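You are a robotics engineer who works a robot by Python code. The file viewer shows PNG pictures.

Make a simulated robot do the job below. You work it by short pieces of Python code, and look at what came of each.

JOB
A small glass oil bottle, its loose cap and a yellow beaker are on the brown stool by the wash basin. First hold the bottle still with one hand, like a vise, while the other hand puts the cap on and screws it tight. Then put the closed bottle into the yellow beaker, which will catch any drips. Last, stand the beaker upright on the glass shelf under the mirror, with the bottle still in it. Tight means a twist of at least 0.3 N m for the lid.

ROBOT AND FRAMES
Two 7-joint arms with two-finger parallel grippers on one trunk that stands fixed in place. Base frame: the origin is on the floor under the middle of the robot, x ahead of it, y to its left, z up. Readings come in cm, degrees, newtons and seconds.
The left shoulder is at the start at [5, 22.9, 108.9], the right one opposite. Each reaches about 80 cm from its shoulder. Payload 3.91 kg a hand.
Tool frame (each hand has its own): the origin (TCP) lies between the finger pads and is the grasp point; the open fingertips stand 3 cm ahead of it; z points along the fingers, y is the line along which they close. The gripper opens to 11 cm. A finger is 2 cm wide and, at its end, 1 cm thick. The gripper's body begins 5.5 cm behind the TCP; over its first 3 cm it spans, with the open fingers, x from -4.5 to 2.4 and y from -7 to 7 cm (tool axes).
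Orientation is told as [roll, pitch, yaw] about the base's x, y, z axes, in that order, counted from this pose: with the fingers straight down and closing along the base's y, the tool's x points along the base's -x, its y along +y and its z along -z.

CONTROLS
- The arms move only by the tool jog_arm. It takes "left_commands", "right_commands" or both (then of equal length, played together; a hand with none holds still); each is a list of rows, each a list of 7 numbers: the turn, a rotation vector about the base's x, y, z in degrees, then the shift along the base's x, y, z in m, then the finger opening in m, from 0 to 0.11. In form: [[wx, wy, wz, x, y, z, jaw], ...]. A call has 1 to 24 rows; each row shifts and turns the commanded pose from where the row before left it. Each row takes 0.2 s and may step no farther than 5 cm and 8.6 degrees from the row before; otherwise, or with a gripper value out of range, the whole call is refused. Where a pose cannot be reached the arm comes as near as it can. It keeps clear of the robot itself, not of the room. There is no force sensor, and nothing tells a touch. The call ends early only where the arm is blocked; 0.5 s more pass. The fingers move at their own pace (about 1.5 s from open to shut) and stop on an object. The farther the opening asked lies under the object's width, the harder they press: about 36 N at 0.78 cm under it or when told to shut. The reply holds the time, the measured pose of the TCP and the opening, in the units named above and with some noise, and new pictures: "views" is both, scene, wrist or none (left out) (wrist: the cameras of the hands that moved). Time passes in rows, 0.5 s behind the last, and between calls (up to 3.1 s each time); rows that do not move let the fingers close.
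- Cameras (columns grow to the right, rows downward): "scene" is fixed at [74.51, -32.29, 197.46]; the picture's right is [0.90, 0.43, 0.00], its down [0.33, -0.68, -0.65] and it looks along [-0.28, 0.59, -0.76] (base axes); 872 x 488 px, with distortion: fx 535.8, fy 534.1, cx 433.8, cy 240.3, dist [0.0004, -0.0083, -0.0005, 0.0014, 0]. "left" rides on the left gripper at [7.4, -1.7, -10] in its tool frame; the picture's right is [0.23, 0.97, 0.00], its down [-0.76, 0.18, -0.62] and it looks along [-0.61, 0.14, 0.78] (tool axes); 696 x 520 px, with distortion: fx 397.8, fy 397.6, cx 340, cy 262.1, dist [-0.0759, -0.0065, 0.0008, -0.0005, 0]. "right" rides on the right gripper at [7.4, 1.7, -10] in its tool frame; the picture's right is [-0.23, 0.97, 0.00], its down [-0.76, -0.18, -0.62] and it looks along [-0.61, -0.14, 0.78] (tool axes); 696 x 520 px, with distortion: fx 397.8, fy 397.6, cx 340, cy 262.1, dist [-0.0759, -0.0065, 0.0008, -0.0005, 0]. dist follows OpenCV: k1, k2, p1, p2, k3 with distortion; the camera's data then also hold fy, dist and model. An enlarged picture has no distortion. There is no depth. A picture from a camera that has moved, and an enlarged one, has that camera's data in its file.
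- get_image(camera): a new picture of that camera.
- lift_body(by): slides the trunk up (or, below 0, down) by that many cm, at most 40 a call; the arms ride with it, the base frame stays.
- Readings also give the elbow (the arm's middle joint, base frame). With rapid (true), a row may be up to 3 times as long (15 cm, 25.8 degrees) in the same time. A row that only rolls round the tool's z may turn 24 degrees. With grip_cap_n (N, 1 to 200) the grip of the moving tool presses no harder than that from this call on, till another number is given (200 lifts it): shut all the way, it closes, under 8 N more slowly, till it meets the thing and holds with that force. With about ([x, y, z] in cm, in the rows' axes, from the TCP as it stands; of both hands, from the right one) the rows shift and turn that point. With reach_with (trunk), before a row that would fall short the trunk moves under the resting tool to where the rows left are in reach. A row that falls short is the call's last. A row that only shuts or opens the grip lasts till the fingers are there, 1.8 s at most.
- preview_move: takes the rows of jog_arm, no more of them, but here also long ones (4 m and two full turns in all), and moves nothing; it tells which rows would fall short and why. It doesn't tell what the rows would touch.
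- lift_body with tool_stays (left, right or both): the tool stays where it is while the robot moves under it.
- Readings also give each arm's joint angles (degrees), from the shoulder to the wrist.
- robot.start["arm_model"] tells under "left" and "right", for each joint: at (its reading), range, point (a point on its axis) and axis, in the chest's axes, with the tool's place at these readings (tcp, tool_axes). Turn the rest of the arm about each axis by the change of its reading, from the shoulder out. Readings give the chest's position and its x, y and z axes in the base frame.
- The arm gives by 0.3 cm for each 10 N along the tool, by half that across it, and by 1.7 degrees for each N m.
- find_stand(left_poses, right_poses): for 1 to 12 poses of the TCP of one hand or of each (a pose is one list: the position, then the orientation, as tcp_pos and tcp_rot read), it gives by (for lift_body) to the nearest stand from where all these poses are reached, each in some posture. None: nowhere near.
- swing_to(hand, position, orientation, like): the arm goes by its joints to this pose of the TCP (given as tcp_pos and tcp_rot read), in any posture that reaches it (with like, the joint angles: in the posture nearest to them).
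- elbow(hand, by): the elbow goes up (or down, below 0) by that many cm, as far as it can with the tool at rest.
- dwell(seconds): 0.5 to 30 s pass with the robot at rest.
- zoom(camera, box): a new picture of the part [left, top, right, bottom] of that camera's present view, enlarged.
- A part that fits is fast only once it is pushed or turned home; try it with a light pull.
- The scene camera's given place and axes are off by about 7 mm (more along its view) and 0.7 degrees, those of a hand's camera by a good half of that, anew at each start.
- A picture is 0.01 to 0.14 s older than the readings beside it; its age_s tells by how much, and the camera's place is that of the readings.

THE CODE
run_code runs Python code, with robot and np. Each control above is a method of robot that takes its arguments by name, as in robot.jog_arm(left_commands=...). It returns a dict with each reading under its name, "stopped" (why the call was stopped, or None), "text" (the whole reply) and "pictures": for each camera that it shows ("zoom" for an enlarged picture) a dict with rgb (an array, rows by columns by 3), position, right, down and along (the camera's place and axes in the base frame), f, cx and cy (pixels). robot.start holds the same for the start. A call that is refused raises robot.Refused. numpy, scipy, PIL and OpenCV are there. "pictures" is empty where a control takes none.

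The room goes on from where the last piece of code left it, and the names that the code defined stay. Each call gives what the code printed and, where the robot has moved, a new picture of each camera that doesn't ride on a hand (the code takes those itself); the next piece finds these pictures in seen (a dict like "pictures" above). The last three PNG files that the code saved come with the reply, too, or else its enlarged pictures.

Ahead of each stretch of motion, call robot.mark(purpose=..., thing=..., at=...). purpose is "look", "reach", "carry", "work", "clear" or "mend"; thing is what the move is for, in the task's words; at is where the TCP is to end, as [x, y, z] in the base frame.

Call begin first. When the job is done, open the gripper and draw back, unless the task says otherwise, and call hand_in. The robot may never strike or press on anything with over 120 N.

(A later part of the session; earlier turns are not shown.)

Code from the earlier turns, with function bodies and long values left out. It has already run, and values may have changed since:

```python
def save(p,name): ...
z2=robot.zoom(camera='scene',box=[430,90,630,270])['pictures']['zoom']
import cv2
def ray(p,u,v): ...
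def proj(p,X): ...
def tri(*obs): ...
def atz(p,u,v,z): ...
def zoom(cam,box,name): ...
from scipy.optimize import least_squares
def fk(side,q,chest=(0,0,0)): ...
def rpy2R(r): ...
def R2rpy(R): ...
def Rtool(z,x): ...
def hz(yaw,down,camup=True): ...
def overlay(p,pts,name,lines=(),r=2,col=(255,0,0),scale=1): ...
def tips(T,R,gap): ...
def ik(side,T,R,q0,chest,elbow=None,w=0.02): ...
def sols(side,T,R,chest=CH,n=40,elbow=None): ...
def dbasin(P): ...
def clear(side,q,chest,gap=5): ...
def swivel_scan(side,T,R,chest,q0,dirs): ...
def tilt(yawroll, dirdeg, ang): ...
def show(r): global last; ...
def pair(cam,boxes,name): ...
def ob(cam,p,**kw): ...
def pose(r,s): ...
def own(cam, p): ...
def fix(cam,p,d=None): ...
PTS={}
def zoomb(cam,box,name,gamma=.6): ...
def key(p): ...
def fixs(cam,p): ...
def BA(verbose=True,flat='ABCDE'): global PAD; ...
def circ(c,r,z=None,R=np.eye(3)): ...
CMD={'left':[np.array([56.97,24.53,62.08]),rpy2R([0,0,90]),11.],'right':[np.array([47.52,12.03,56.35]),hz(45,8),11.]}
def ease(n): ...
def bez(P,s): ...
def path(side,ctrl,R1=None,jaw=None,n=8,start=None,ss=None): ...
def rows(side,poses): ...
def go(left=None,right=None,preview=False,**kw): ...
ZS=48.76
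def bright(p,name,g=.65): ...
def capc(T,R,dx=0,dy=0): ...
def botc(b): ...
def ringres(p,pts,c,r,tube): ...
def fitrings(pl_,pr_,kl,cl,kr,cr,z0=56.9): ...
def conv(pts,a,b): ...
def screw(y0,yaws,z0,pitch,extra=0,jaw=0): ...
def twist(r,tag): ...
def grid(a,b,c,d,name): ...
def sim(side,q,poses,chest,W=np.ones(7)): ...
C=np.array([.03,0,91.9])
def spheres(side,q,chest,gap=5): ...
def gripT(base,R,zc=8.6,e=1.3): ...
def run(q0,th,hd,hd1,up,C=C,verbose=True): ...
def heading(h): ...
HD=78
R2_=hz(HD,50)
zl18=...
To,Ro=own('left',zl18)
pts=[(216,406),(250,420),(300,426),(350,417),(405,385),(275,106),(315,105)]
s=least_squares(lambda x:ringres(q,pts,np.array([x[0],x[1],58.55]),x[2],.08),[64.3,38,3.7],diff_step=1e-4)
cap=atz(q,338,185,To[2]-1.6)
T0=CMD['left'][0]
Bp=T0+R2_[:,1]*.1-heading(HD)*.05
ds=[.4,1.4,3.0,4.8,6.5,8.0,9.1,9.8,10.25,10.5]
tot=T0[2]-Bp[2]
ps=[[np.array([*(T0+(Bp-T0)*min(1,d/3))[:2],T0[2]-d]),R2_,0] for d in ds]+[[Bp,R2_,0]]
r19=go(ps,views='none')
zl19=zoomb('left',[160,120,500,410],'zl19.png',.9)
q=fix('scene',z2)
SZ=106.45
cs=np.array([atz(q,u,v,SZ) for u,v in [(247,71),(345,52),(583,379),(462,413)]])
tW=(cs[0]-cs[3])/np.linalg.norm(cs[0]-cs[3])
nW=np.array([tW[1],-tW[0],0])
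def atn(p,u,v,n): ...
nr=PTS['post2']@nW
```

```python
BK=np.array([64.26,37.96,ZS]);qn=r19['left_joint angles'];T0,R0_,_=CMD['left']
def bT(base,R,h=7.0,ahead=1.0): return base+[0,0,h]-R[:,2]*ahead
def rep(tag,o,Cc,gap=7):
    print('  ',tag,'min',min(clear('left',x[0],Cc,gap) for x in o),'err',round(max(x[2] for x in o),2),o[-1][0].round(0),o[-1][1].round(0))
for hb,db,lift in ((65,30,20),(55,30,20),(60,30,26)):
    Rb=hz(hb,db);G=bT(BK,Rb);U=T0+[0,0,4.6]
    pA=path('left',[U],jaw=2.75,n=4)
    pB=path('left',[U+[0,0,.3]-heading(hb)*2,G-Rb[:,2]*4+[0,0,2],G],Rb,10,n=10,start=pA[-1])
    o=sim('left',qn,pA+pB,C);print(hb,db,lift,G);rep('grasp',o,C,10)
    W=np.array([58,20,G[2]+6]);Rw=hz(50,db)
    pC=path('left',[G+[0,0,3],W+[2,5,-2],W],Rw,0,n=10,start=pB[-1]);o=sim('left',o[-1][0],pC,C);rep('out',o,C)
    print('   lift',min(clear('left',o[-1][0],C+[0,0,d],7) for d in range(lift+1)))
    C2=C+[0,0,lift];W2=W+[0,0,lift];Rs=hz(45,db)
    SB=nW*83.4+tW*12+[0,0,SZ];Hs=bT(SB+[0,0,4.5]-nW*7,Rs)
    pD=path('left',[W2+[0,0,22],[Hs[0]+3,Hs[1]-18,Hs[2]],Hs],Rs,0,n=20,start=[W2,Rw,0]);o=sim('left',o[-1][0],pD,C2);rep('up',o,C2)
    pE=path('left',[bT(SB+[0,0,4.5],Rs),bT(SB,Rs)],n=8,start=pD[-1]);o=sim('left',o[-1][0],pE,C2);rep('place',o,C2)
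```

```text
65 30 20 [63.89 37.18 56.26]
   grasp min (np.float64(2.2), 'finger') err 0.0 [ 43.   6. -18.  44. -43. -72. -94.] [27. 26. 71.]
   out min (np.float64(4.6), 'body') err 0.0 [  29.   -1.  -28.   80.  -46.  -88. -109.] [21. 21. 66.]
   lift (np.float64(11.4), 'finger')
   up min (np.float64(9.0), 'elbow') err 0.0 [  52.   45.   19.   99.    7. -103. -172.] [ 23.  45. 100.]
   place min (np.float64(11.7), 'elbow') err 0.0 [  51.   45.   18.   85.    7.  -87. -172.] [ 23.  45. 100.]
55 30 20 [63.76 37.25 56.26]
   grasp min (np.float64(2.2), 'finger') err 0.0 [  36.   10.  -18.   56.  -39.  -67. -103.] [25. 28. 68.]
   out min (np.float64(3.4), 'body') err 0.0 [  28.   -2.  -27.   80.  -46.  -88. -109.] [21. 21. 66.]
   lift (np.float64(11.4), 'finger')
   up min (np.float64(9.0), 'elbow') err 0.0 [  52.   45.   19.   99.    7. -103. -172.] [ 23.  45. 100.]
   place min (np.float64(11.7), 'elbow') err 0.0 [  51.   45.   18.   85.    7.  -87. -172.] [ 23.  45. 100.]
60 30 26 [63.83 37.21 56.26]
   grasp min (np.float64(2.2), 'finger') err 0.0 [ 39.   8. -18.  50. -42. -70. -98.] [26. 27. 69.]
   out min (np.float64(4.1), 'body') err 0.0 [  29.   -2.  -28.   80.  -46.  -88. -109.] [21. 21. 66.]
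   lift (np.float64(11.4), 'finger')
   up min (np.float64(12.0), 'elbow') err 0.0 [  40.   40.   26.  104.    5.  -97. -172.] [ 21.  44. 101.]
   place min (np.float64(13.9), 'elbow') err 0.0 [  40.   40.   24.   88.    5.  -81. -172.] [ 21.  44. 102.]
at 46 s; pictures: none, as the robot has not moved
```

```python
hb,db=62,30
Rb=hz(hb,db);G=bT(BK,Rb);U=T0+[0,0,4.6]
pA=path('left',[U],jaw=2.75,n=4)
pB=path('left',[U+[0,0,.3]-heading(hb)*2,G-Rb[:,2]*4+[0,0,2],G],Rb,10,n=10,start=pA[-1])
o0=sim('left',qn,pA+pB,C)
for hs,ts,lift in ((58,7,20),(62,7,24),(58,10,24),(62,10,28)):
    print(hs,ts,lift);W=np.array([59,21,G[2]+6]);Rw=hz(hb,db)
    pC=path('left',[G+[0,0,3],W+[2,5,-2],W],Rw,0,n=10,start=pB[-1]);o=sim('left',o0[-1][0],pC,C);rep('out',o,C)
    C2=C+[0,0,lift];W2=W+[0,0,lift];Rs=hz(hs,db)
    SB=nW*83.4+tW*ts+[0,0,SZ];Hs=bT(SB+[0,0,4.5]-nW*7,Rs)
    pD=path('left',[W2+[0,0,22],[Hs[0]+3,Hs[1]-18,Hs[2]],Hs],Rs,0,n=20,start=[W2,Rw,0]);o=sim('left',o[-1][0],pD,C2);rep('up',o,C2);print('     q6 min',min(x[0][5] for x in o).round(0),'q7 min',min(x[0][6] for x in o).round(0))
    pE=path('left',[bT(SB+[0,0,4.5],Rs),bT(SB,Rs)],n=8,start=pD[-1]);o=sim('left',o[-1][0],pE,C2);rep('place',o,C2)
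# finger / beaker clearance on the way to the grasp
def fingerpts(T,R,gap):
    return np.array([T+R@np.array([x,s*(gap/2+y),z]) for s in(-1,1) for x in(-1,0,1) for z in np.arange(-5.5,3.2,.5) for y in (0,1.05 if z>.4 else 1.5)]+[T+R@np.array([x,y,-5.5]) for x in(-2.4,0,2.4) for y in np.arange(-6,6.1,1)]+[T+R@np.array([-4.5,y,-5.5]) for y in(-1.5,0,1.5)])
def dbeaker(P,B=BK):
    r=np.linalg.norm((P-B)[:,:2],axis=1);z=P[:,2]-B[2];zc=np.clip(z,0,9.9);return np.hypot(np.abs(r-(2.8+zc*.085))-.1,z-zc).min()
for i,(T,R,j) in enumerate(pA+pB):
    g=2.75 if i<4 else min(10,2.75+max(0,(i-3)*.2-.1)*7)
    print(i,T,round(g,1),round(dbeaker(fingerpts(T,R,g)),2))
```

```text
58 7 20
   out min (np.float64(4.3), 'cam') err 0.0 [  35.   -5.  -25.   67.  -50.  -94. -101.] [24. 19. 68.]
   up min (np.float64(11.0), 'finger') err 0.0 [  60.   31.   12.   95.  -20. -103. -168.] [ 29.  39. 100.]
     q6 min -114.0 q7 min -168.0
   place min (np.float64(12.2), 'elbow') err 0.0 [  59.   32.   13.   80.  -19.  -88. -164.] [ 28.  40. 100.]
62 7 24
   out min (np.float64(4.3), 'cam') err 0.0 [  35.   -5.  -25.   67.  -50.  -94. -101.] [24. 19. 68.]
   up min (np.float64(11.6), 'finger') err 0.0 [  53.   31.   12.   97.  -22. -101. -162.] [ 27.  39. 102.]
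     q6 min -113.0 q7 min -162.0
   place min (np.float64(14.0), 'elbow') err 0.0 [  53.   31.   13.   81.  -21.  -86. -157.] [ 27.  39. 102.]
58 10 24
   out min (np.float64(4.3), 'cam') err 0.0 [  35.   -5.  -25.   67.  -50.  -94. -101.] [24. 19. 68.]
   up min (np.float64(11.6), 'finger') err 0.0 [  50.   33.   18.  100.  -16. -101. -167.] [ 26.  40. 101.]
     q6 min -113.0 q7 min -167.0
   place min (np.float64(13.3), 'elbow') err 0.0 [  50.   34.   18.   84.  -15.  -85. -164.] [ 26.  41. 101.]
62 10 28
   out min (np.float64(4.3), 'cam') err 0.0 [  35.   -5.  -25.   67.  -50.  -94. -101.] [24. 19. 68.]
   up min (np.float64(13.2), 'finger') err 0.0 [  43.   33.   18.  102.  -18.  -98. -160.] [ 24.  40. 102.]
     q6 min -112.0 q7 min -160.0
   place min (np.float64(15.2), 'elbow') err 0.0 [  45.   33.   18.   84.  -17.  -83. -156.] [ 24.  40. 103.]
0 [64.26 37.31 59.59] 2.8 0.2
1 [64.26 37.31 61.17] 2.8 0.71
2 [64.26 37.31 62.75] 2.8 1.48
3 [64.26 37.31 63.47] 2.8 2.09
4 [64.18 37.16 63.49] 3.5 2.01
5 [63.96 36.77 63.44] 4.9 1.87
6 [63.66 36.26 63.16] 6.3 1.66
7 [63.33 35.76 62.52] 7.7 1.1
8 [63.09 35.44 61.48] 9.1 0.74
9 [63.02 35.45 60.16] 10 1.13
10 [63.15 35.8  58.75] 10 1.17
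11 [63.43 36.38 57.49] 10 1.3
12 [63.72 36.95 56.59] 10 1.38
13 [63.85 37.2  56.26] 10 1.4
at 46 s; pictures: none, as the robot has not moved
```

```python
pA=[[T0,R0_,2.72]]+path('left',[U],jaw=2.72,n=5)
robot.mark(purpose='clear',thing='closed bottle',at=[float(x) for x in U.round(1)])
r20=go(pA,views='none')
zl20=zoomb('left',[160,120,500,410],'zl20.png',.9);zr20=zoomb('right',[20,0,220,150],'zr20.png')
```

```text
t 48.2 stopped None
  left [64.14, 37.15, 63.4] [0.0, 40.2, -102.2] 2.72 [55.5, 4.8, -6.1, 42.3, -31.4, -88.2, -103.7] el [31.36, 25.36, 75.97]
  right [41.07, -8.02, 59.03] [0.2, 77.9, -149.6] 5.51 [49.2, 46.2, -107.2, 116.2, -52.4, -54.1, -69.2] el [21.96, -43.8, 76.38]
  chest [-0.04, 0.03, 91.84]
  err left [-0.12 -0.16 -0.07] [ 0.2  -0.04 -0.2 ]
  err right [ 0.07 -0.02  0.03] [-0.09  0.07  0.2 ]
at 48 s; pictures: scene, zl20.png, zr20.png
```

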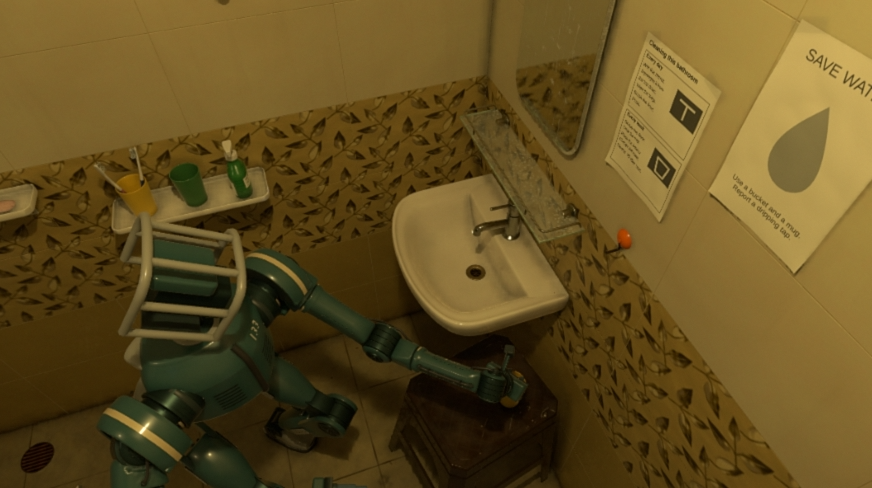

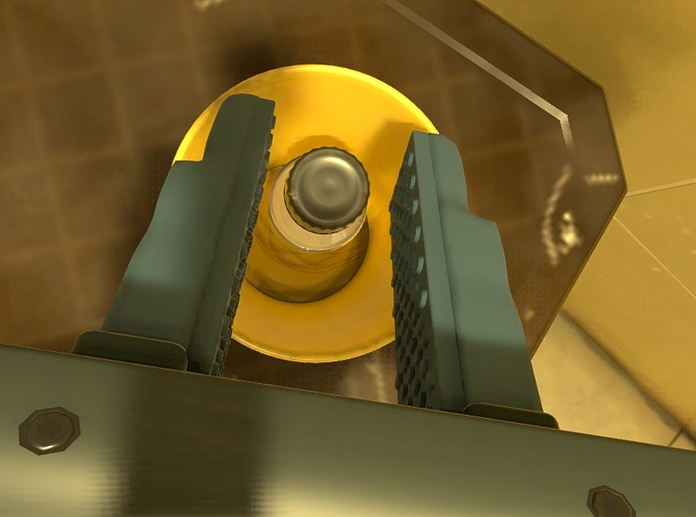

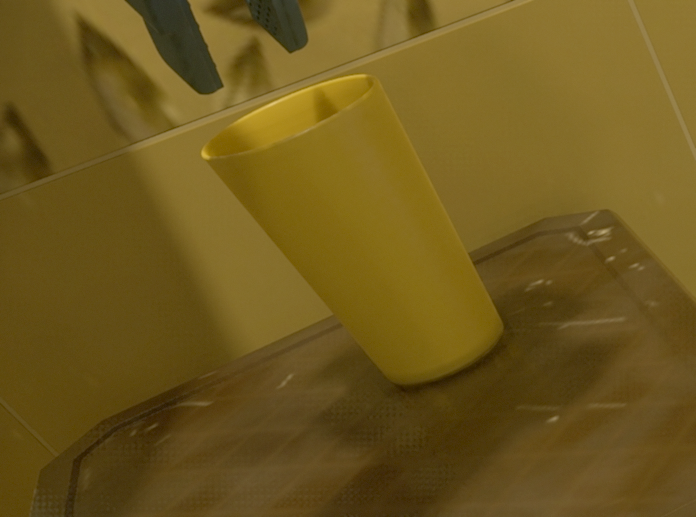

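```python
q=fix('left',zl20)
s=least_squares(lambda x:ringres(q,[(175,158),(215,103),(270,71),(315,64),(380,81),(437,130),(235,343),(310,362),(390,344)],np.array([x[0],x[1],58.55]),x[2],.08),[64.3,38,3.7],diff_step=1e-4);print(s.x,s.fun)
BK=np.array([(s.x[0]+64.2)/2,(s.x[1]+37.98)/2,ZS]);G=bT(BK,Rb)
pB=path('left',[U+[0,0,.3]-heading(hb)*2,G-Rb[:,2]*4+[0,0,2],G],Rb,10,n=12)
o=sim('left',r20['left_joint angles'],pB,C);rep('grasp',o,C,10);go(pB,preview=True)
robot.mark(purpose='reach',thing='yellow beaker',at=[float(x) for x in G.round(1)])
r21=go(pB,views='wrist');L21=r21['pictures']['left'];save(L21,'l21.png');zr21=zoomb('right',[20,0,220,150],'zr21.png')
```

```text
[64.32 38.09  3.75] [-0.   -0.03  0.    0.02 -0.    0.    0.05 -0.04  0.  ]
   grasp min (np.float64(2.2), 'finger') err 0.0 [ 41.   8. -18.  48. -42. -71. -97.] [27. 26. 70.]
preview: every row is in reach
t 50.9 stopped None
  left [63.87, 37.31, 56.21] [-0.3, 60.1, -118.3] 9.96 [40.7, 6.9, -16.9, 47.3, -43.4, -70.4, -97.0] el [26.72, 26.08, 69.55]
  right [41.07, -8.02, 59.03] [0.2, 77.9, -149.6] 5.51 [49.2, 46.2, -107.2, 116.3, -52.4, -54.1, -69.2] el [21.96, -43.8, 76.38]
  chest [-0.04, 0.04, 91.81]
  err left [ 0.02  0.04 -0.05] [ 0.16  0.08 -0.04]
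  err right [ 0.07 -0.02  0.03] [-0.09  0.07  0.2 ]
at 51 s; pictures: scene, l21.png, zr21.png
```

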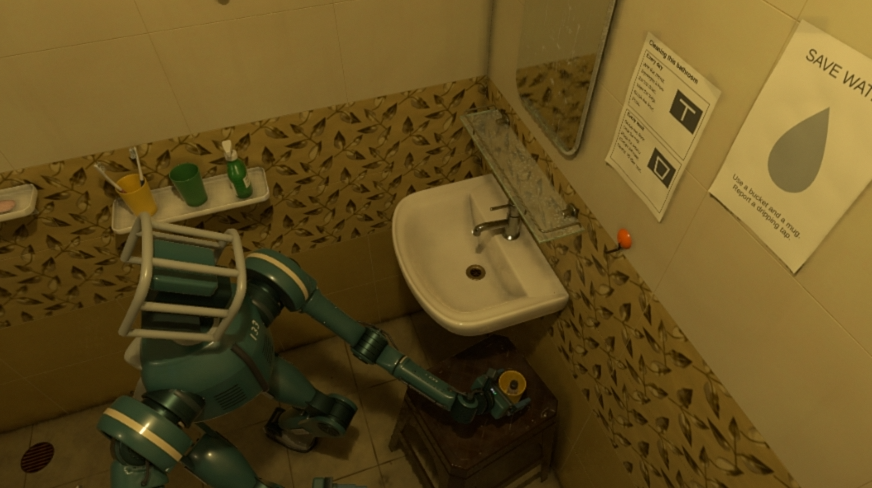

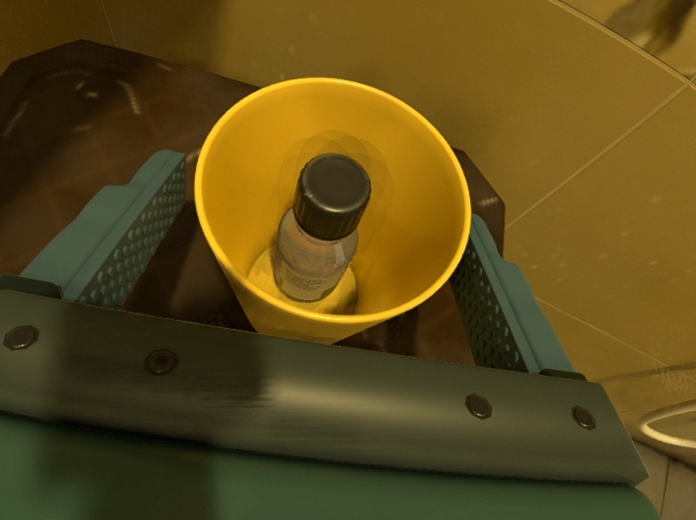

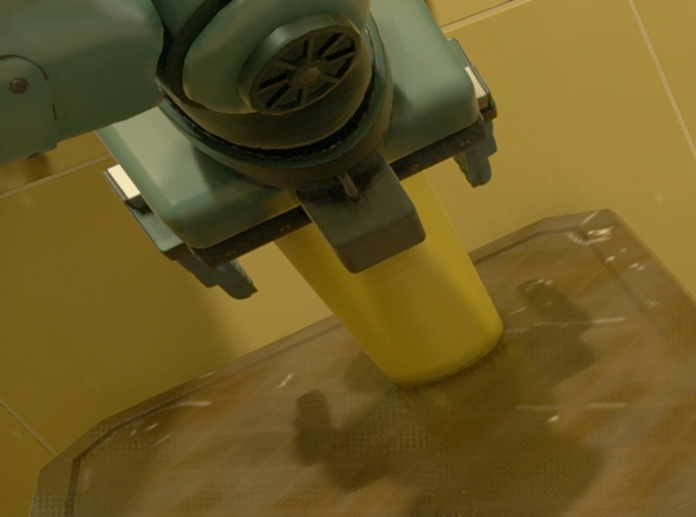

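```python
RIM=[(196,190),(215,122),(265,87),(320,77),(385,91),(440,133),(471,205),(450,272),(400,312),(335,324),(265,302),(215,252)]
def fitrim(p,pts,z0):
    q=fix('left',p);To,Ro=own('left',p)
    s=least_squares(lambda x:ringres(q,pts,x,3.74,.08),[To[0]+.4,To[1]+.8,z0],diff_step=1e-4);print('rim',s.x,'rel',s.x-To,'side',(s.x-To)@Ro[:,1],np.abs(s.fun).max().round(2));return s.x
fitrim(L21,RIM,58.5)
robot.mark(purpose='reach',thing='yellow beaker',at=[float(x) for x in G.round(1)])
r22=go([[G,Rb,0]],views='wrist',grip_cap_n=20);L22=r22['pictures']['left'];save(L22,'l22.png')
W=np.array([59,21,G[2]+7]);pC=path('left',[G+[0,0,4],W+[2,5,-2],W],Rb,0,n=12)
o=sim('left',r22['left_joint angles'],pC,C);rep('out',o,C);go(pC,preview=True)
if 6.3<r22['left_finger_gap']<7.4:
    robot.mark(purpose='carry',thing='yellow beaker with the bottle',at=[float(x) for x in W.round(1)])
    r23=go(pC,views='wrist');L23=r23['pictures']['left'];save(L23,'l23.png')
    R23=robot.get_image(camera='right')['pictures']['right'];bright(R23,'r23.png')
```

```text
rim [64.29 38.33 58.58] rel [0.59 0.95 2.47] side 0.06600491260754944 0.05
t 52.8 stopped None
  left [63.89, 37.26, 56.2] [-0.3, 60.1, -118.3] 6.84 [40.8, 6.9, -16.9, 47.2, -43.5, -70.4, -97.0] el [26.58, 26.03, 69.67]
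  right [41.07, -8.02, 59.03] [0.2, 77.9, -149.6] 5.51 [49.2, 46.2, -107.2, 116.3, -52.4, -54.1, -69.2] el [21.96, -43.8, 76.38]
  chest [-0.04, 0.03, 91.81]
  err left [ 0.04 -0.01 -0.06] [ 0.16  0.08 -0.04]
  err right [ 0.07 -0.02  0.03] [-0.09  0.07  0.2 ]
   out min (np.float64(4.2), 'body') err 0.0 [  35.   -6.  -24.   68.  -51.  -94. -103.] [24. 19. 68.]
preview: every row is in reach
t 55.5 stopped None
  left [59.17, 20.94, 63.2] [-0.3, 60.1, -118.3] 6.84 [35.9, -5.8, -24.7, 67.9, -50.2, -94.5, -102.4] el [24.49, 18.89, 68.3]
  right [41.07, -8.02, 59.03] [0.1, 77.9, -149.6] 5.51 [49.2, 46.2, -107.2, 116.3, -52.4, -54.1, -69.2] el [21.96, -43.8, 76.38]
  chest [-0.03, 0.03, 91.81]
  err left [ 0.17 -0.06 -0.06] [ 0.16  0.08 -0.04]
  err right [ 0.07 -0.02  0.03] [-0.07  0.08  0.3 ]
at 56 s; pictures: scene, l22.png, l23.png, r23.png
```

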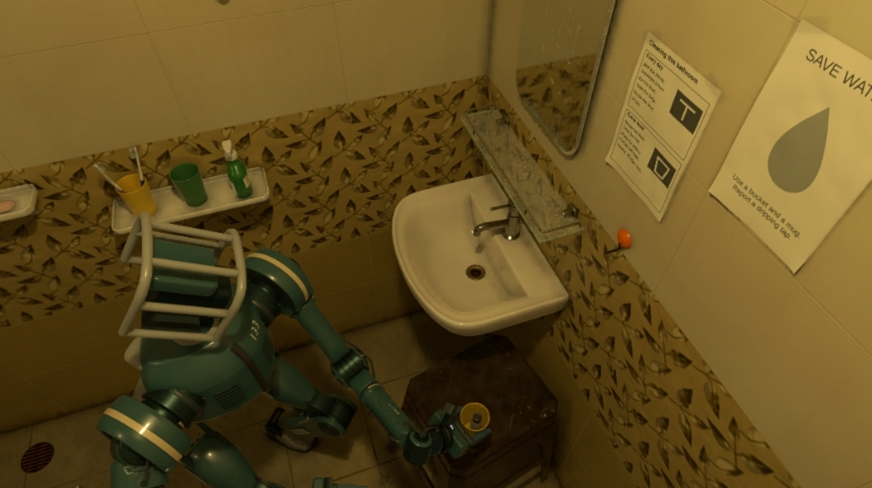

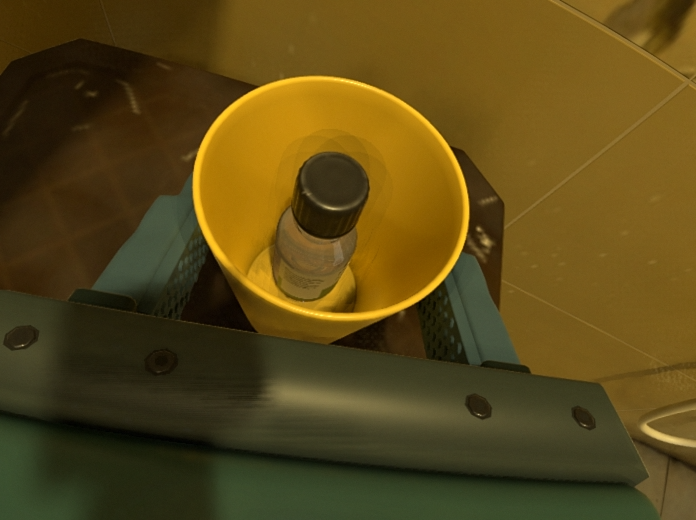

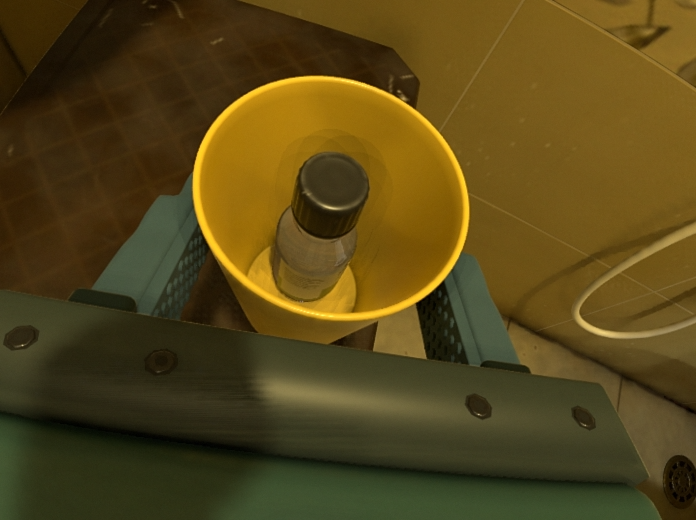

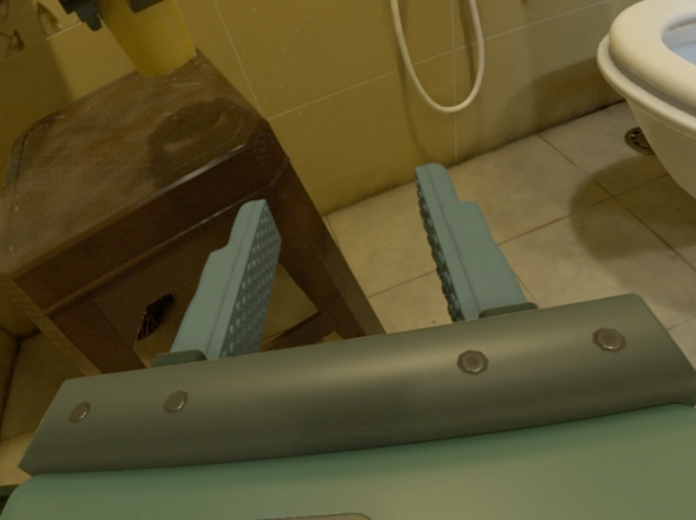

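```python
LIFT=25
print(min(clear('left',r23['left_joint angles'],C+[0,0,d],7) for d in range(LIFT+1)))
robot.mark(purpose='carry',thing='yellow beaker with the bottle',at=[float(x) for x in (W+[0,0,LIFT]).round(1)])
r24=show(robot.lift_body(by=LIFT));C2=np.array(r24['chest position'])
dz=r24['left_tcp_pos'][2]-r23['left_tcp_pos'][2];print(dz)
for s_ in CMD: CMD[s_][0]=CMD[s_][0]+[0,0,(dz+LIFT)/2]
L24=robot.get_image(camera='left')['pictures']['left'];save(L24,'l24.png')
REL=BK-G  # beaker base from the TCP
Rs=Rb;TS=8
SB=nW*83.6+tW*TS+[0,0,SZ];Hs=SB+[0,0,5]-nW*10-REL;W2=CMD['left'][0]
pD=path('left',[W2+[0,0,20],[Hs[0]+6,Hs[1]-16,Hs[2]],Hs],Rs,0,n=22)
o=sim('left',r24['left_joint angles'],pD,C2);rep('up',o,C2);go(pD,preview=True);print(Hs,np.linalg.norm(np.array(rows('left',pD))[:,3:6],axis=1).max())
for T,R,j in pD[::2]:
    b=T+REL;print(b,'n',round(b@nW,1),'t',round(b@tW,1),'basin',round(dbasin(b)-3,1))
```

```text
(np.float64(11.2), 'finger')
t 59.2 stopped None
  left [59.0, 20.94, 88.18] [-0.3, 59.9, -118.3] 6.84 [35.5, -6.3, -23.9, 68.1, -51.0, -94.2, -102.8] el [24.42, 18.72, 92.93]
  right [41.01, -7.98, 84.0] [0.1, 77.9, -149.6] 5.51 [49.4, 46.3, -107.4, 116.4, -52.4, -54.3, -69.2] el [21.91, -43.9, 101.45]
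  chest [0.12, -0.09, 116.68]
24.980000000000004
   up min (np.float64(12.2), 'finger') err 0.0 [  50.   29.   15.  105.  -23. -105. -165.] [ 27.  38. 101.]
preview: every row is in reach
[ 46.18  56.77 118.95] 0.03686653072140205
[59.41 21.77 81.11] n 57.5 t -26.4 basin 13.3
[59.35 21.91 83.72] n 57.6 t -26.3 basin 13.2
[59.07 22.74 88.15] n 57.9 t -25.5 basin 13.4
[58.34 24.84 93.49] n 58.9 t -23.5 basin 14.4
[57.05 28.53 98.87] n 60.6 t -20.0 basin 16.3
[ 55.25  33.65 103.6 ] n 62.9 t -15.0 basin 19.0
[ 53.12  39.65 107.24] n 65.6 t -9.3 basin 22.2
[ 50.93  45.72 109.63] n 68.4 t -3.4 basin 24.6
[ 48.98  51.08 110.9 ] n 70.8 t 1.7 basin 25.9
[ 47.51  55.08 111.37] n 72.5 t 5.6 basin 26.4
[ 46.7   57.25 111.45] n 73.5 t 7.7 basin 26.4
at 59 s; pictures: scene, l24.png
```

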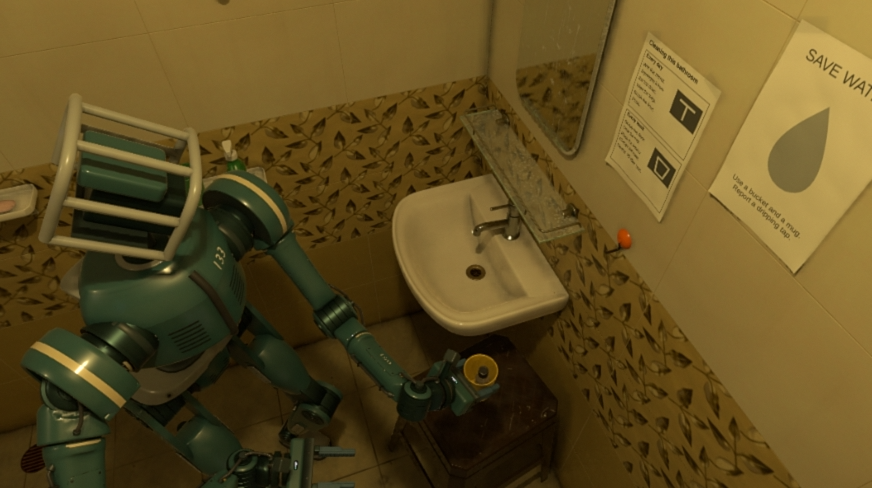

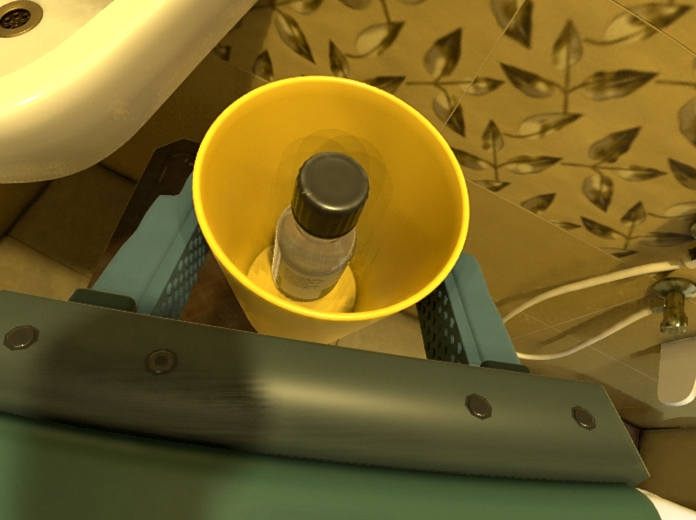

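```python
robot.mark(purpose='carry',thing='yellow beaker with the bottle',at=[float(x) for x in Hs.round(1)])
r25=go(pD,views='wrist');L25=r25['pictures']['left'];save(L25,'l25.png')
zs25=zoomb('scene',[410,95,610,255],'zs25.png',.8)
```

```text
t 64.0 stopped None
  left [46.25, 56.69, 119.02] [-0.3, 59.9, -118.3] 6.84 [52.3, 22.2, 19.4, 104.7, -30.3, -101.8, -171.4] el [28.76, 35.57, 101.12]
  right [41.02, -7.98, 84.05] [0.1, 77.9, -149.6] 5.51 [49.4, 46.2, -107.4, 116.4, -52.4, -54.3, -69.2] el [21.9, -43.82, 101.56]
  chest [-0.02, 0.03, 116.94]
  err left [ 0.07 -0.08  0.07] [-0.02  0.18 -0.04]
  err right [0.02 0.02 0.06] [-0.07  0.08  0.3 ]
at 64 s; pictures: scene, l25.png, zs25.png
```

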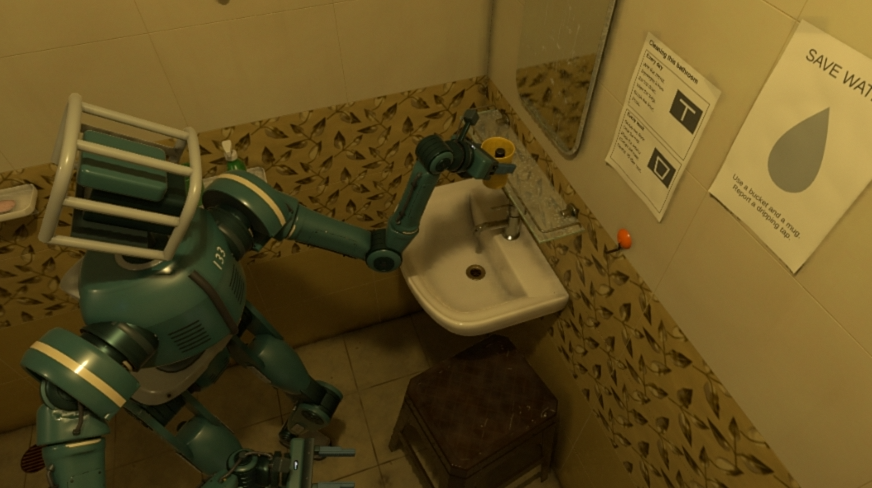

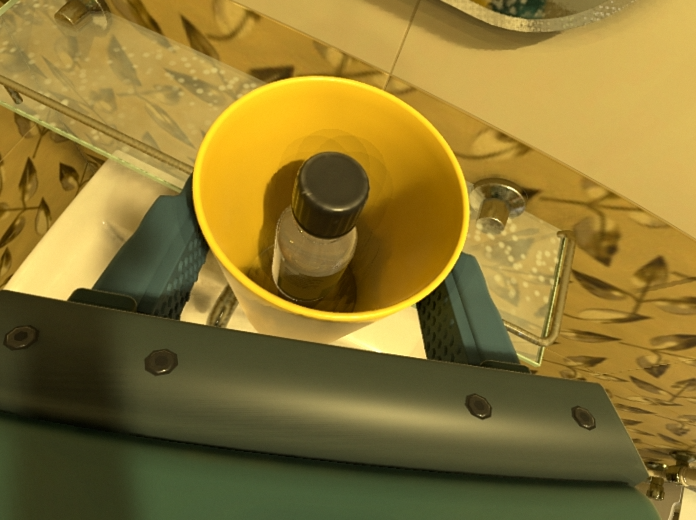

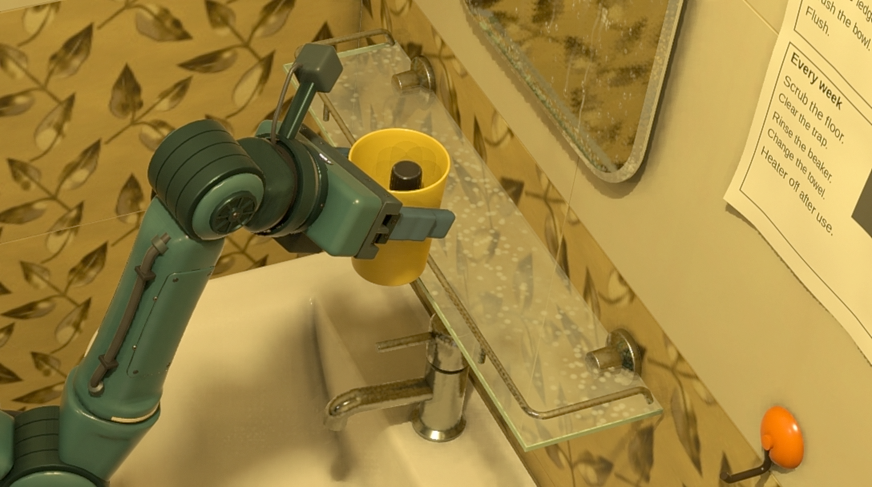

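```python
ya=zoomb('left',[420,165,690,380],'ya.png',.9);yb=zoomb('left',[0,0,220,190],'yb.png',.9);yc=zoomb('scene',[525,190,595,250],'yc.png',.8)
```

```text
at 64 s; pictures: ya.png, yb.png, yc.png
```

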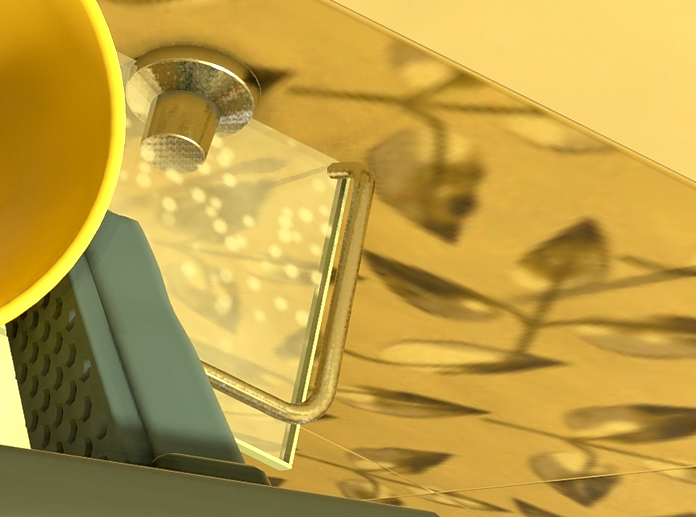

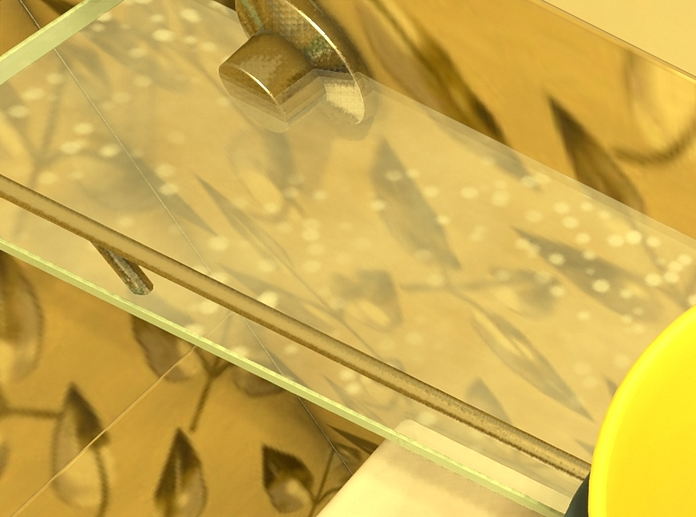

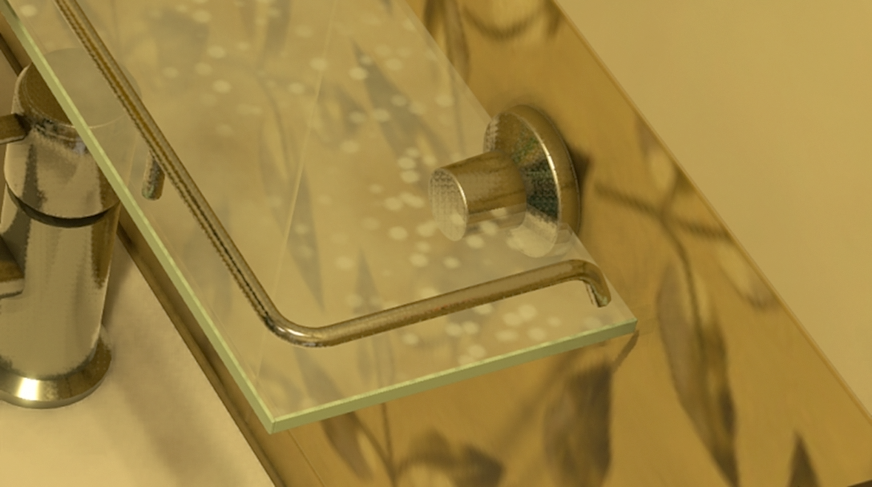

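```python
ob('left',ya,gcorner=(292,463),bend=(311,412),railend=(333,171));ob('scene',yc,gcorner=(273,422),bend=(298,334),railend=(601,301))
ob('left',yb,post1=(144,287))
import io,contextlib
with contextlib.redirect_stdout(io.StringIO()) as f: BA()
print(f.getvalue().splitlines()[-1])
for n in ('gcorner','bend','railend','post1','post2','A'): print(n,PTS[n],'n',round(PTS[n]@nW,2),'t',round(PTS[n]@tW,2))
ql=fixs('left',ya);qs=fix('scene',yc)
print('direct',tri((ql,292,463),(qs,273,422)),tri((ql,311,412),(qs,298,334)))
gz=PTS['gcorner'][2]
print('back edge n',[round(atz(fixs('left',yb),u,v,gz)@nW,2) for u,v in [(400,92),(690,245)]],round(atz(ql,300,145,gz)@nW,2),'front',[round(atz(fixs('left',yb),u,v,gz)@nW,2) for u,v in [(0,238),(400,437)]])
print('rail n',[round(atz(fixs('left',yb),u,v,PTS['bend'][2])@nW,2) for u,v in [(0,188),(585,470)]])
for n in (87,88,89): print('mirror bottom',n,[atn(fixs('left',L25),u,v,n) for u,v in [(450,3),(530,31)]],[atn(fix('scene',zs25),u,v,n) for u,v in [(520,92),(603,180)]])
To,Ro=own('left',L25);print(To,To+REL,(To+REL)@nW)
```

```text
[]
gcorner [ 61.67  49.02 106.13] n 78.3 t -8.67
bend [ 61.52  50.42 108.24] n 79.18 t -7.57
railend [ 68.64  57.13 106.39] n 88.96 t -7.83
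post1 [ 33.06  78.22 106.56] n 78.57 t 32.21
post2 [ 55.76  55.7  106.41] n 78.81 t 0.23
A [60.4  27.14 48.74] n 61.99 t -23.3
direct (array([ 61.68,  49.01, 106.13]), [0.05, 0.05]) (array([ 61.53,  50.42, 108.24]), [0.04, 0.04])
back edge n [np.float64(89.63), np.float64(89.31)] 89.61 front [np.float64(78.14), np.float64(78.09)]
rail n [np.float64(78.57), np.float64(78.76)]
mirror bottom 87 [(np.float64(7.8), np.float64(119.5)), (np.float64(3.9), np.float64(120.1))] [(np.float64(14.5), np.float64(119.8)), (np.float64(1.5), np.float64(121.2))]
mirror bottom 88 [(np.float64(7.8), np.float64(119.0)), (np.float64(3.7), np.float64(119.6))] [(np.float64(16.0), np.float64(118.5)), (np.float64(2.8), np.float64(119.9))]
mirror bottom 89 [(np.float64(7.8), np.float64(118.4)), (np.float64(3.6), np.float64(119.0))] [(np.float64(17.6), np.float64(117.1)), (np.float64(4.2), np.float64(118.5))]
[ 46.16  56.85 119.19] [ 46.57  57.61 111.69] 73.63997642912759
at 64 s; pictures: none, as the robot has not moved
```

```python
def at_shelf(n,z,t=TS): return nW*n+tW*t+[0,0,z]-REL
way=[(74.1,111.4),(75.5,111.2),(77.4,110.9),(79.4,110.6),(81.2,110.3),(82.5,109.9),(83.2,109.2),(83.55,108.3),(83.75,107.5),(83.85,106.9),(83.9,106.5),(83.9,106.28),(83.9,106.15)]
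pE=[[at_shelf(n,z),Rs,0] for n,z in way]
o=sim('left',r25['left_joint angles'],pE,C2);rep('place',o,C2)
pv=robot.preview_move(left_commands=rows('left',pE))['text'];print(pv)
if pv.startswith('every row'):
    robot.mark(purpose='carry',thing='yellow beaker with the bottle',at=[float(x) for x in pE[-1][0].round(1)])
    r26=go(pE,views='wrist');L26=r26['pictures']['left'];save(L26,'l26.png');print(r25['chest axes'],r26['chest axes'],own('left',L26)[0])
    zs26=zoomb('scene',[490,140,600,240],'zs26.png',.8)
```

```text
place min (np.float64(13.8), 'elbow') err 0.0 [  54.   25.   22.   81.  -27.  -82. -164.] [ 29.  37. 102.]
every row is in reach
t 66.9 stopped None
  left [53.62, 64.16, 113.71] [-0.3, 60.1, -118.3] 6.84 [51.3, 32.9, 13.1, 80.5, -19.0, -84.8, -155.7] el [26.27, 40.36, 102.29]
  right [41.03, -7.98, 84.05] [0.2, 77.9, -149.6] 5.51 [49.3, 46.2, -107.4, 116.3, -52.5, -54.2, -69.1] el [21.9, -43.82, 101.56]
  chest [-0.02, 0.04, 116.99]
  err left [0.13 0.13 0.06] [ 0.16  0.08 -0.04]
  err right [0.03 0.02 0.06] [-0.09  0.07  0.2 ]
[[1.0, 0.0, -0.0001], [0.0, 1.0, 0.0], [0.0001, 0.0, 1.0]] [[1.0, 0.0, -0.0001], [0.0, 1.0, -0.0002], [0.0001, 0.0002, 1.0]] [ 53.55  64.01 113.76]
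at 67 s; pictures: scene, l26.png, zs26.png
```

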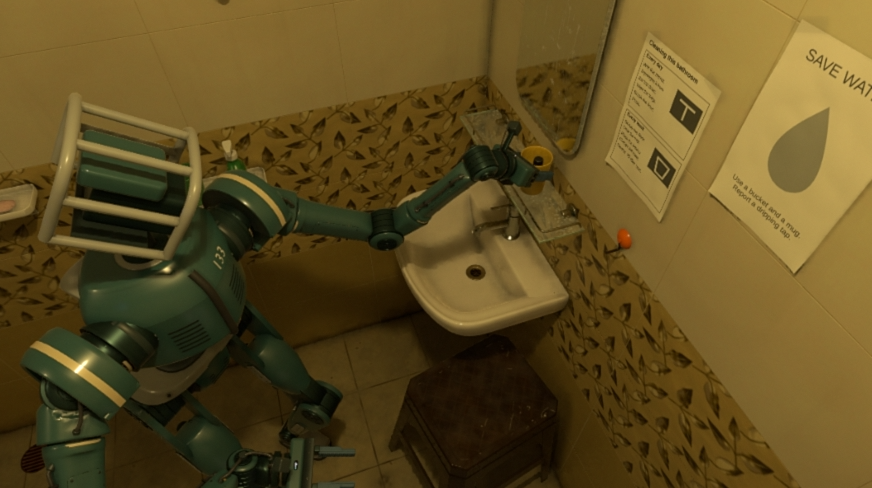

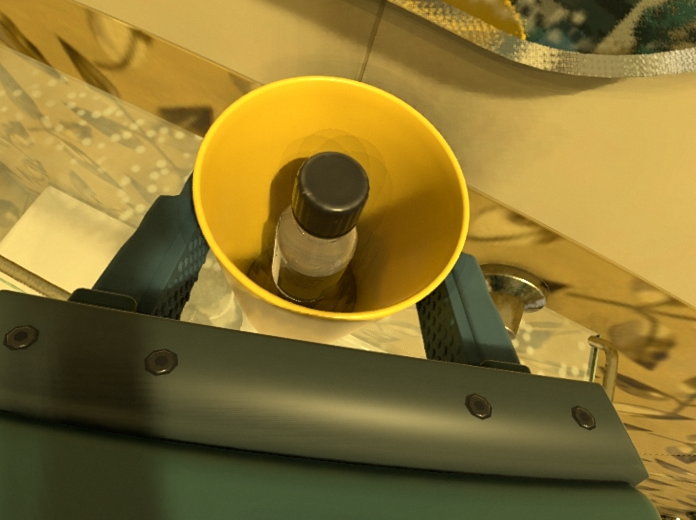

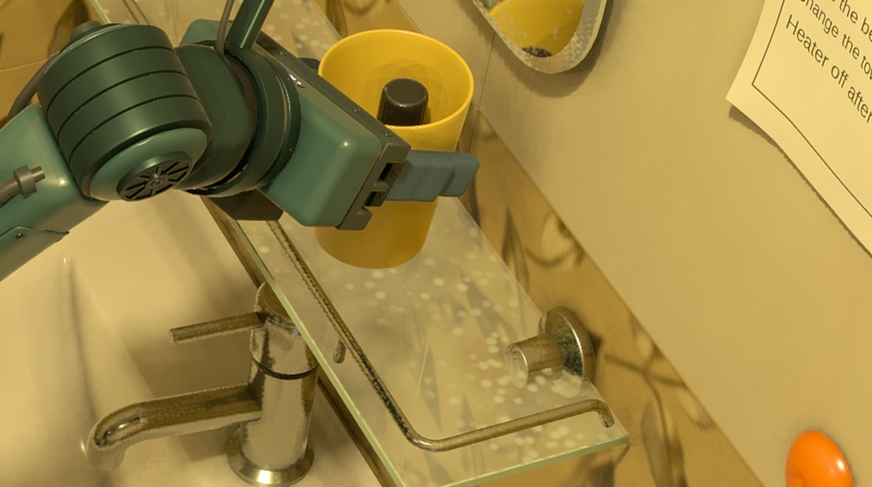

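```python
T0=CMD['left'][0]
robot.mark(purpose='carry',thing='yellow beaker with the bottle',at=[float(x) for x in (T0-[0,0,.35]).round(1)])
r27=go([[T0-[0,0,d],Rs,0] for d in (.13,.26,.35)],views='wrist');L27=r27['pictures']['left'];print(r27['chest axes'],own('left',L27)[0])
zs27=zoomb('scene',[490,140,600,240],'zs27.png',.8)
def shift(a,b,box):
    x0,y0,x1,y1=box;f=lambda p:cv2.cvtColor(p['rgb'],cv2.COLOR_RGB2GRAY)[y0:y1,x0:x1].astype(np.float32)
    return np.round(cv2.phaseCorrelate(f(a),f(b),cv2.createHanningWindow((x1-x0,y1-y0),cv2.CV_32F))[0],2)
print('beaker px',shift(zs26,zs27,(360,20,490,140)),'hand px',shift(zs26,zs27,(250,90,410,230)),'px/cm down',np.diff(proj(zs26,[[54,65,116],[54,65,115]]),axis=0))
```

```text
t 67.7 stopped None
  left [53.35, 63.96, 113.57] [-0.2, 60.1, -118.0] 6.84 [50.8, 32.9, 13.3, 80.9, -19.0, -84.6, -155.5] el [26.29, 40.06, 102.17]
  right [41.02, -8.09, 84.13] [0.1, 77.9, -149.7] 5.51 [49.3, 46.2, -107.4, 116.3, -52.5, -54.2, -69.1] el [21.9, -43.82, 101.56]
  chest [-0.04, -0.09, 116.91]
  err left [-0.14 -0.07  0.27] [0.14 0.04 0.17]
  err right [ 0.02 -0.09  0.14] [-0.07  0.08  0.2 ]
[[1.0, 0.0, 0.0001], [0.0, 1.0, 0.0002], [-0.0001, -0.0002, 1.0]] [ 53.46  64.04 113.63]
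beaker px [-1.66  2.59] hand px [-2.84  2.96] px/cm down [[-3.   16.07]]
at 68 s; pictures: scene, zs27.png
```

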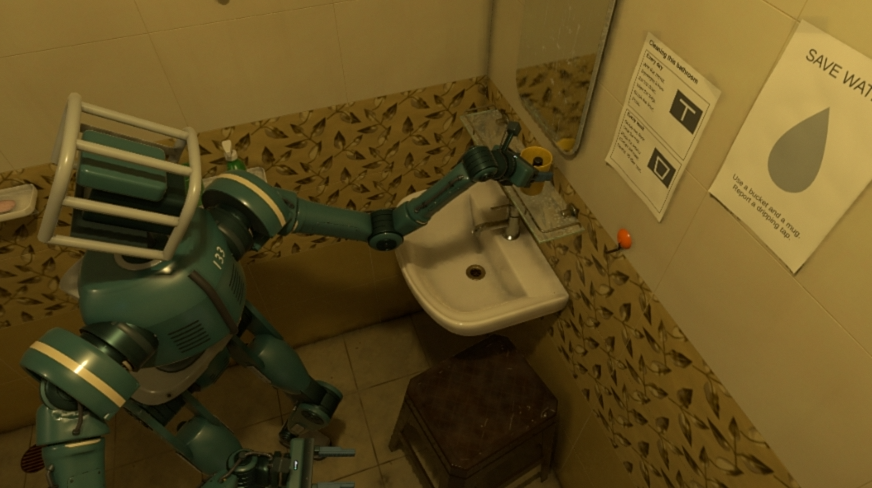

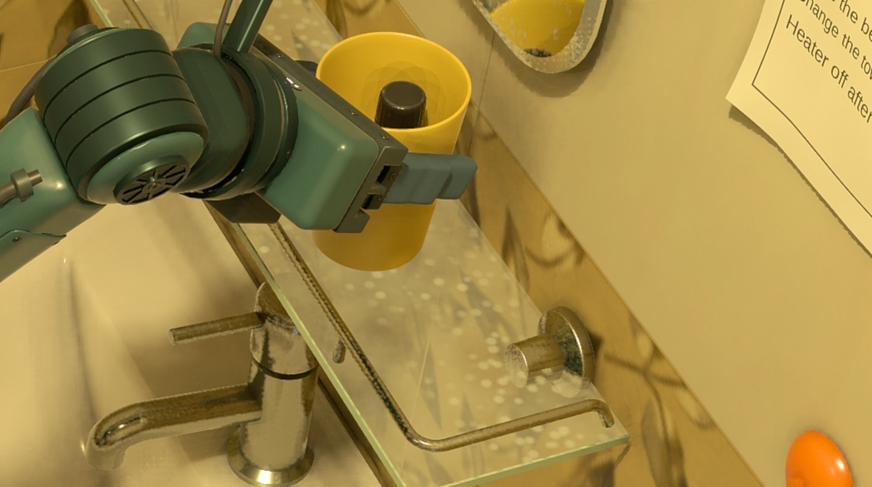

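```python
T0=CMD['left'][0];Te=T0-heading(62)*15+[0,0,3]
pF=[[T0,Rs,10]]+path('left',[T0-heading(62)*6+[0,0,1.5],Te],Rs,10,n=9)
print([round(dbeaker(fingerpts(T,R,10),T0+REL+[0,0,.25]),1) for T,R,j in pF])
o=sim('left',r27['left_joint angles'],pF,C2);rep('back',o,C2,10)
pv=robot.preview_move(left_commands=rows('left',pF))['text'];print(pv)
if pv.startswith('every row'):
    robot.mark(purpose='clear',thing='yellow beaker with the bottle',at=[float(x) for x in Te.round(1)])
    r28=go(pF,views='wrist');L28=r28['pictures']['left'];save(L28,'l28.png')
    zs28=zoomb('scene',[490,130,600,230],'zs28.png',.8);zl28=zoomb('left',[220,0,460,180],'zl28.png',.9)
```

```text
[np.float64(1.4), np.float64(1.4), np.float64(1.5), np.float64(1.6), np.float64(2.4), np.float64(4.0), np.float64(6.0), np.float64(8.0), np.float64(9.4), np.float64(10.0)]
   back min (np.float64(11.6), 'elbow') err 0.0 [  45.   27.    8.  112.  -25. -111. -158.] [26. 37. 99.]
every row is in reach
t 70.6 stopped None
  left [46.54, 50.74, 116.3] [-0.2, 60.2, -118.2] 10.01 [44.8, 25.9, 8.0, 112.1, -26.2, -110.3, -158.0] el [25.74, 36.57, 98.72]
  right [41.02, -8.07, 84.13] [0.2, 77.9, -149.6] 5.51 [49.4, 46.3, -107.4, 116.4, -52.4, -54.3, -69.2] el [21.9, -43.82, 101.56]
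  chest [-0.1, -0.0, 116.83]
  err left [ 0.09 -0.04 -0.  ] [ 0.22 -0.01 -0.03]
  err right [ 0.02 -0.07  0.14] [-0.09  0.07  0.2 ]
at 71 s; pictures: scene, l28.png, zs28.png, zl28.png
```

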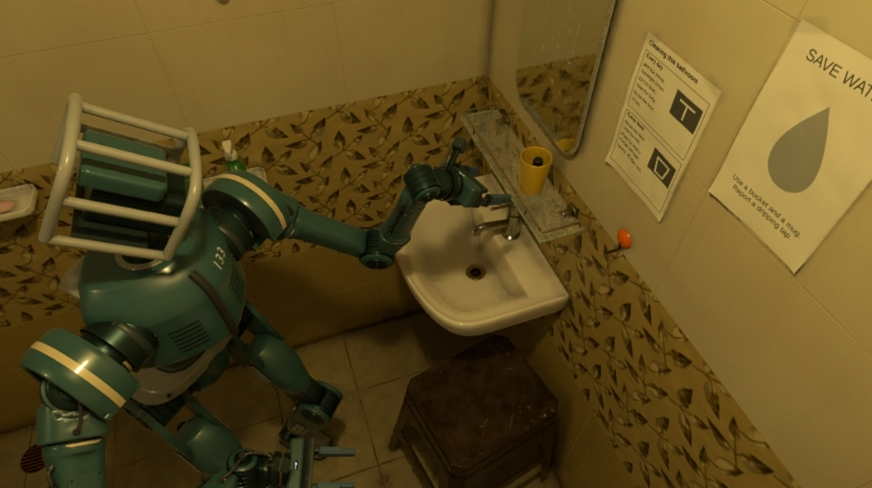

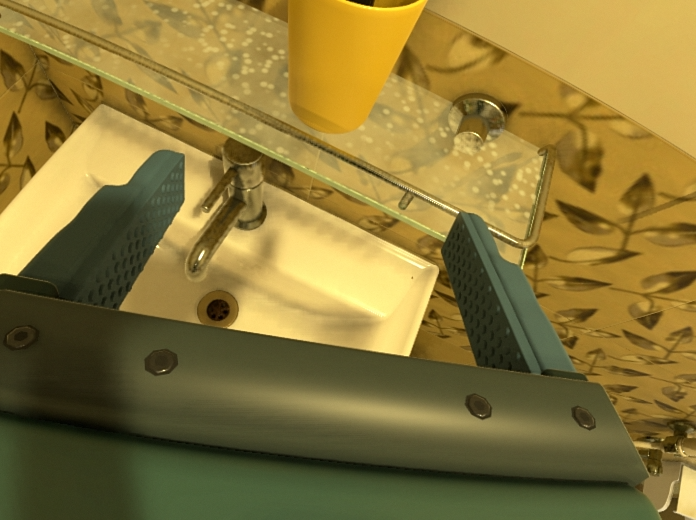

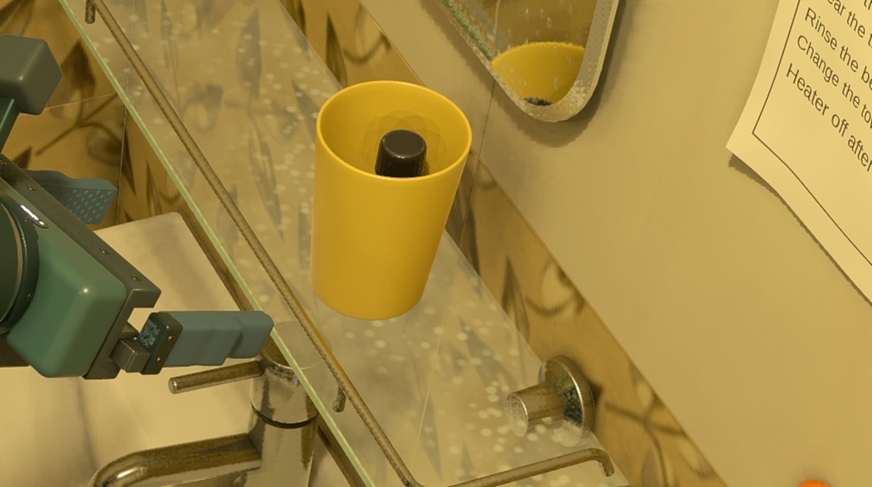

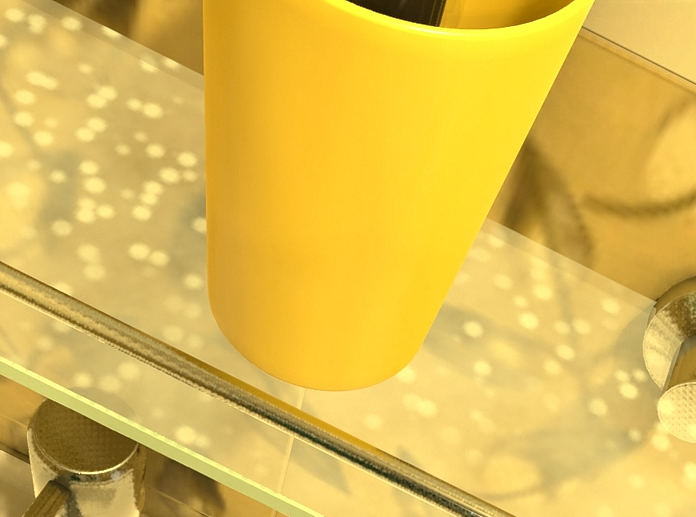

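Request:
hand_in()

```text
Handed in.
```

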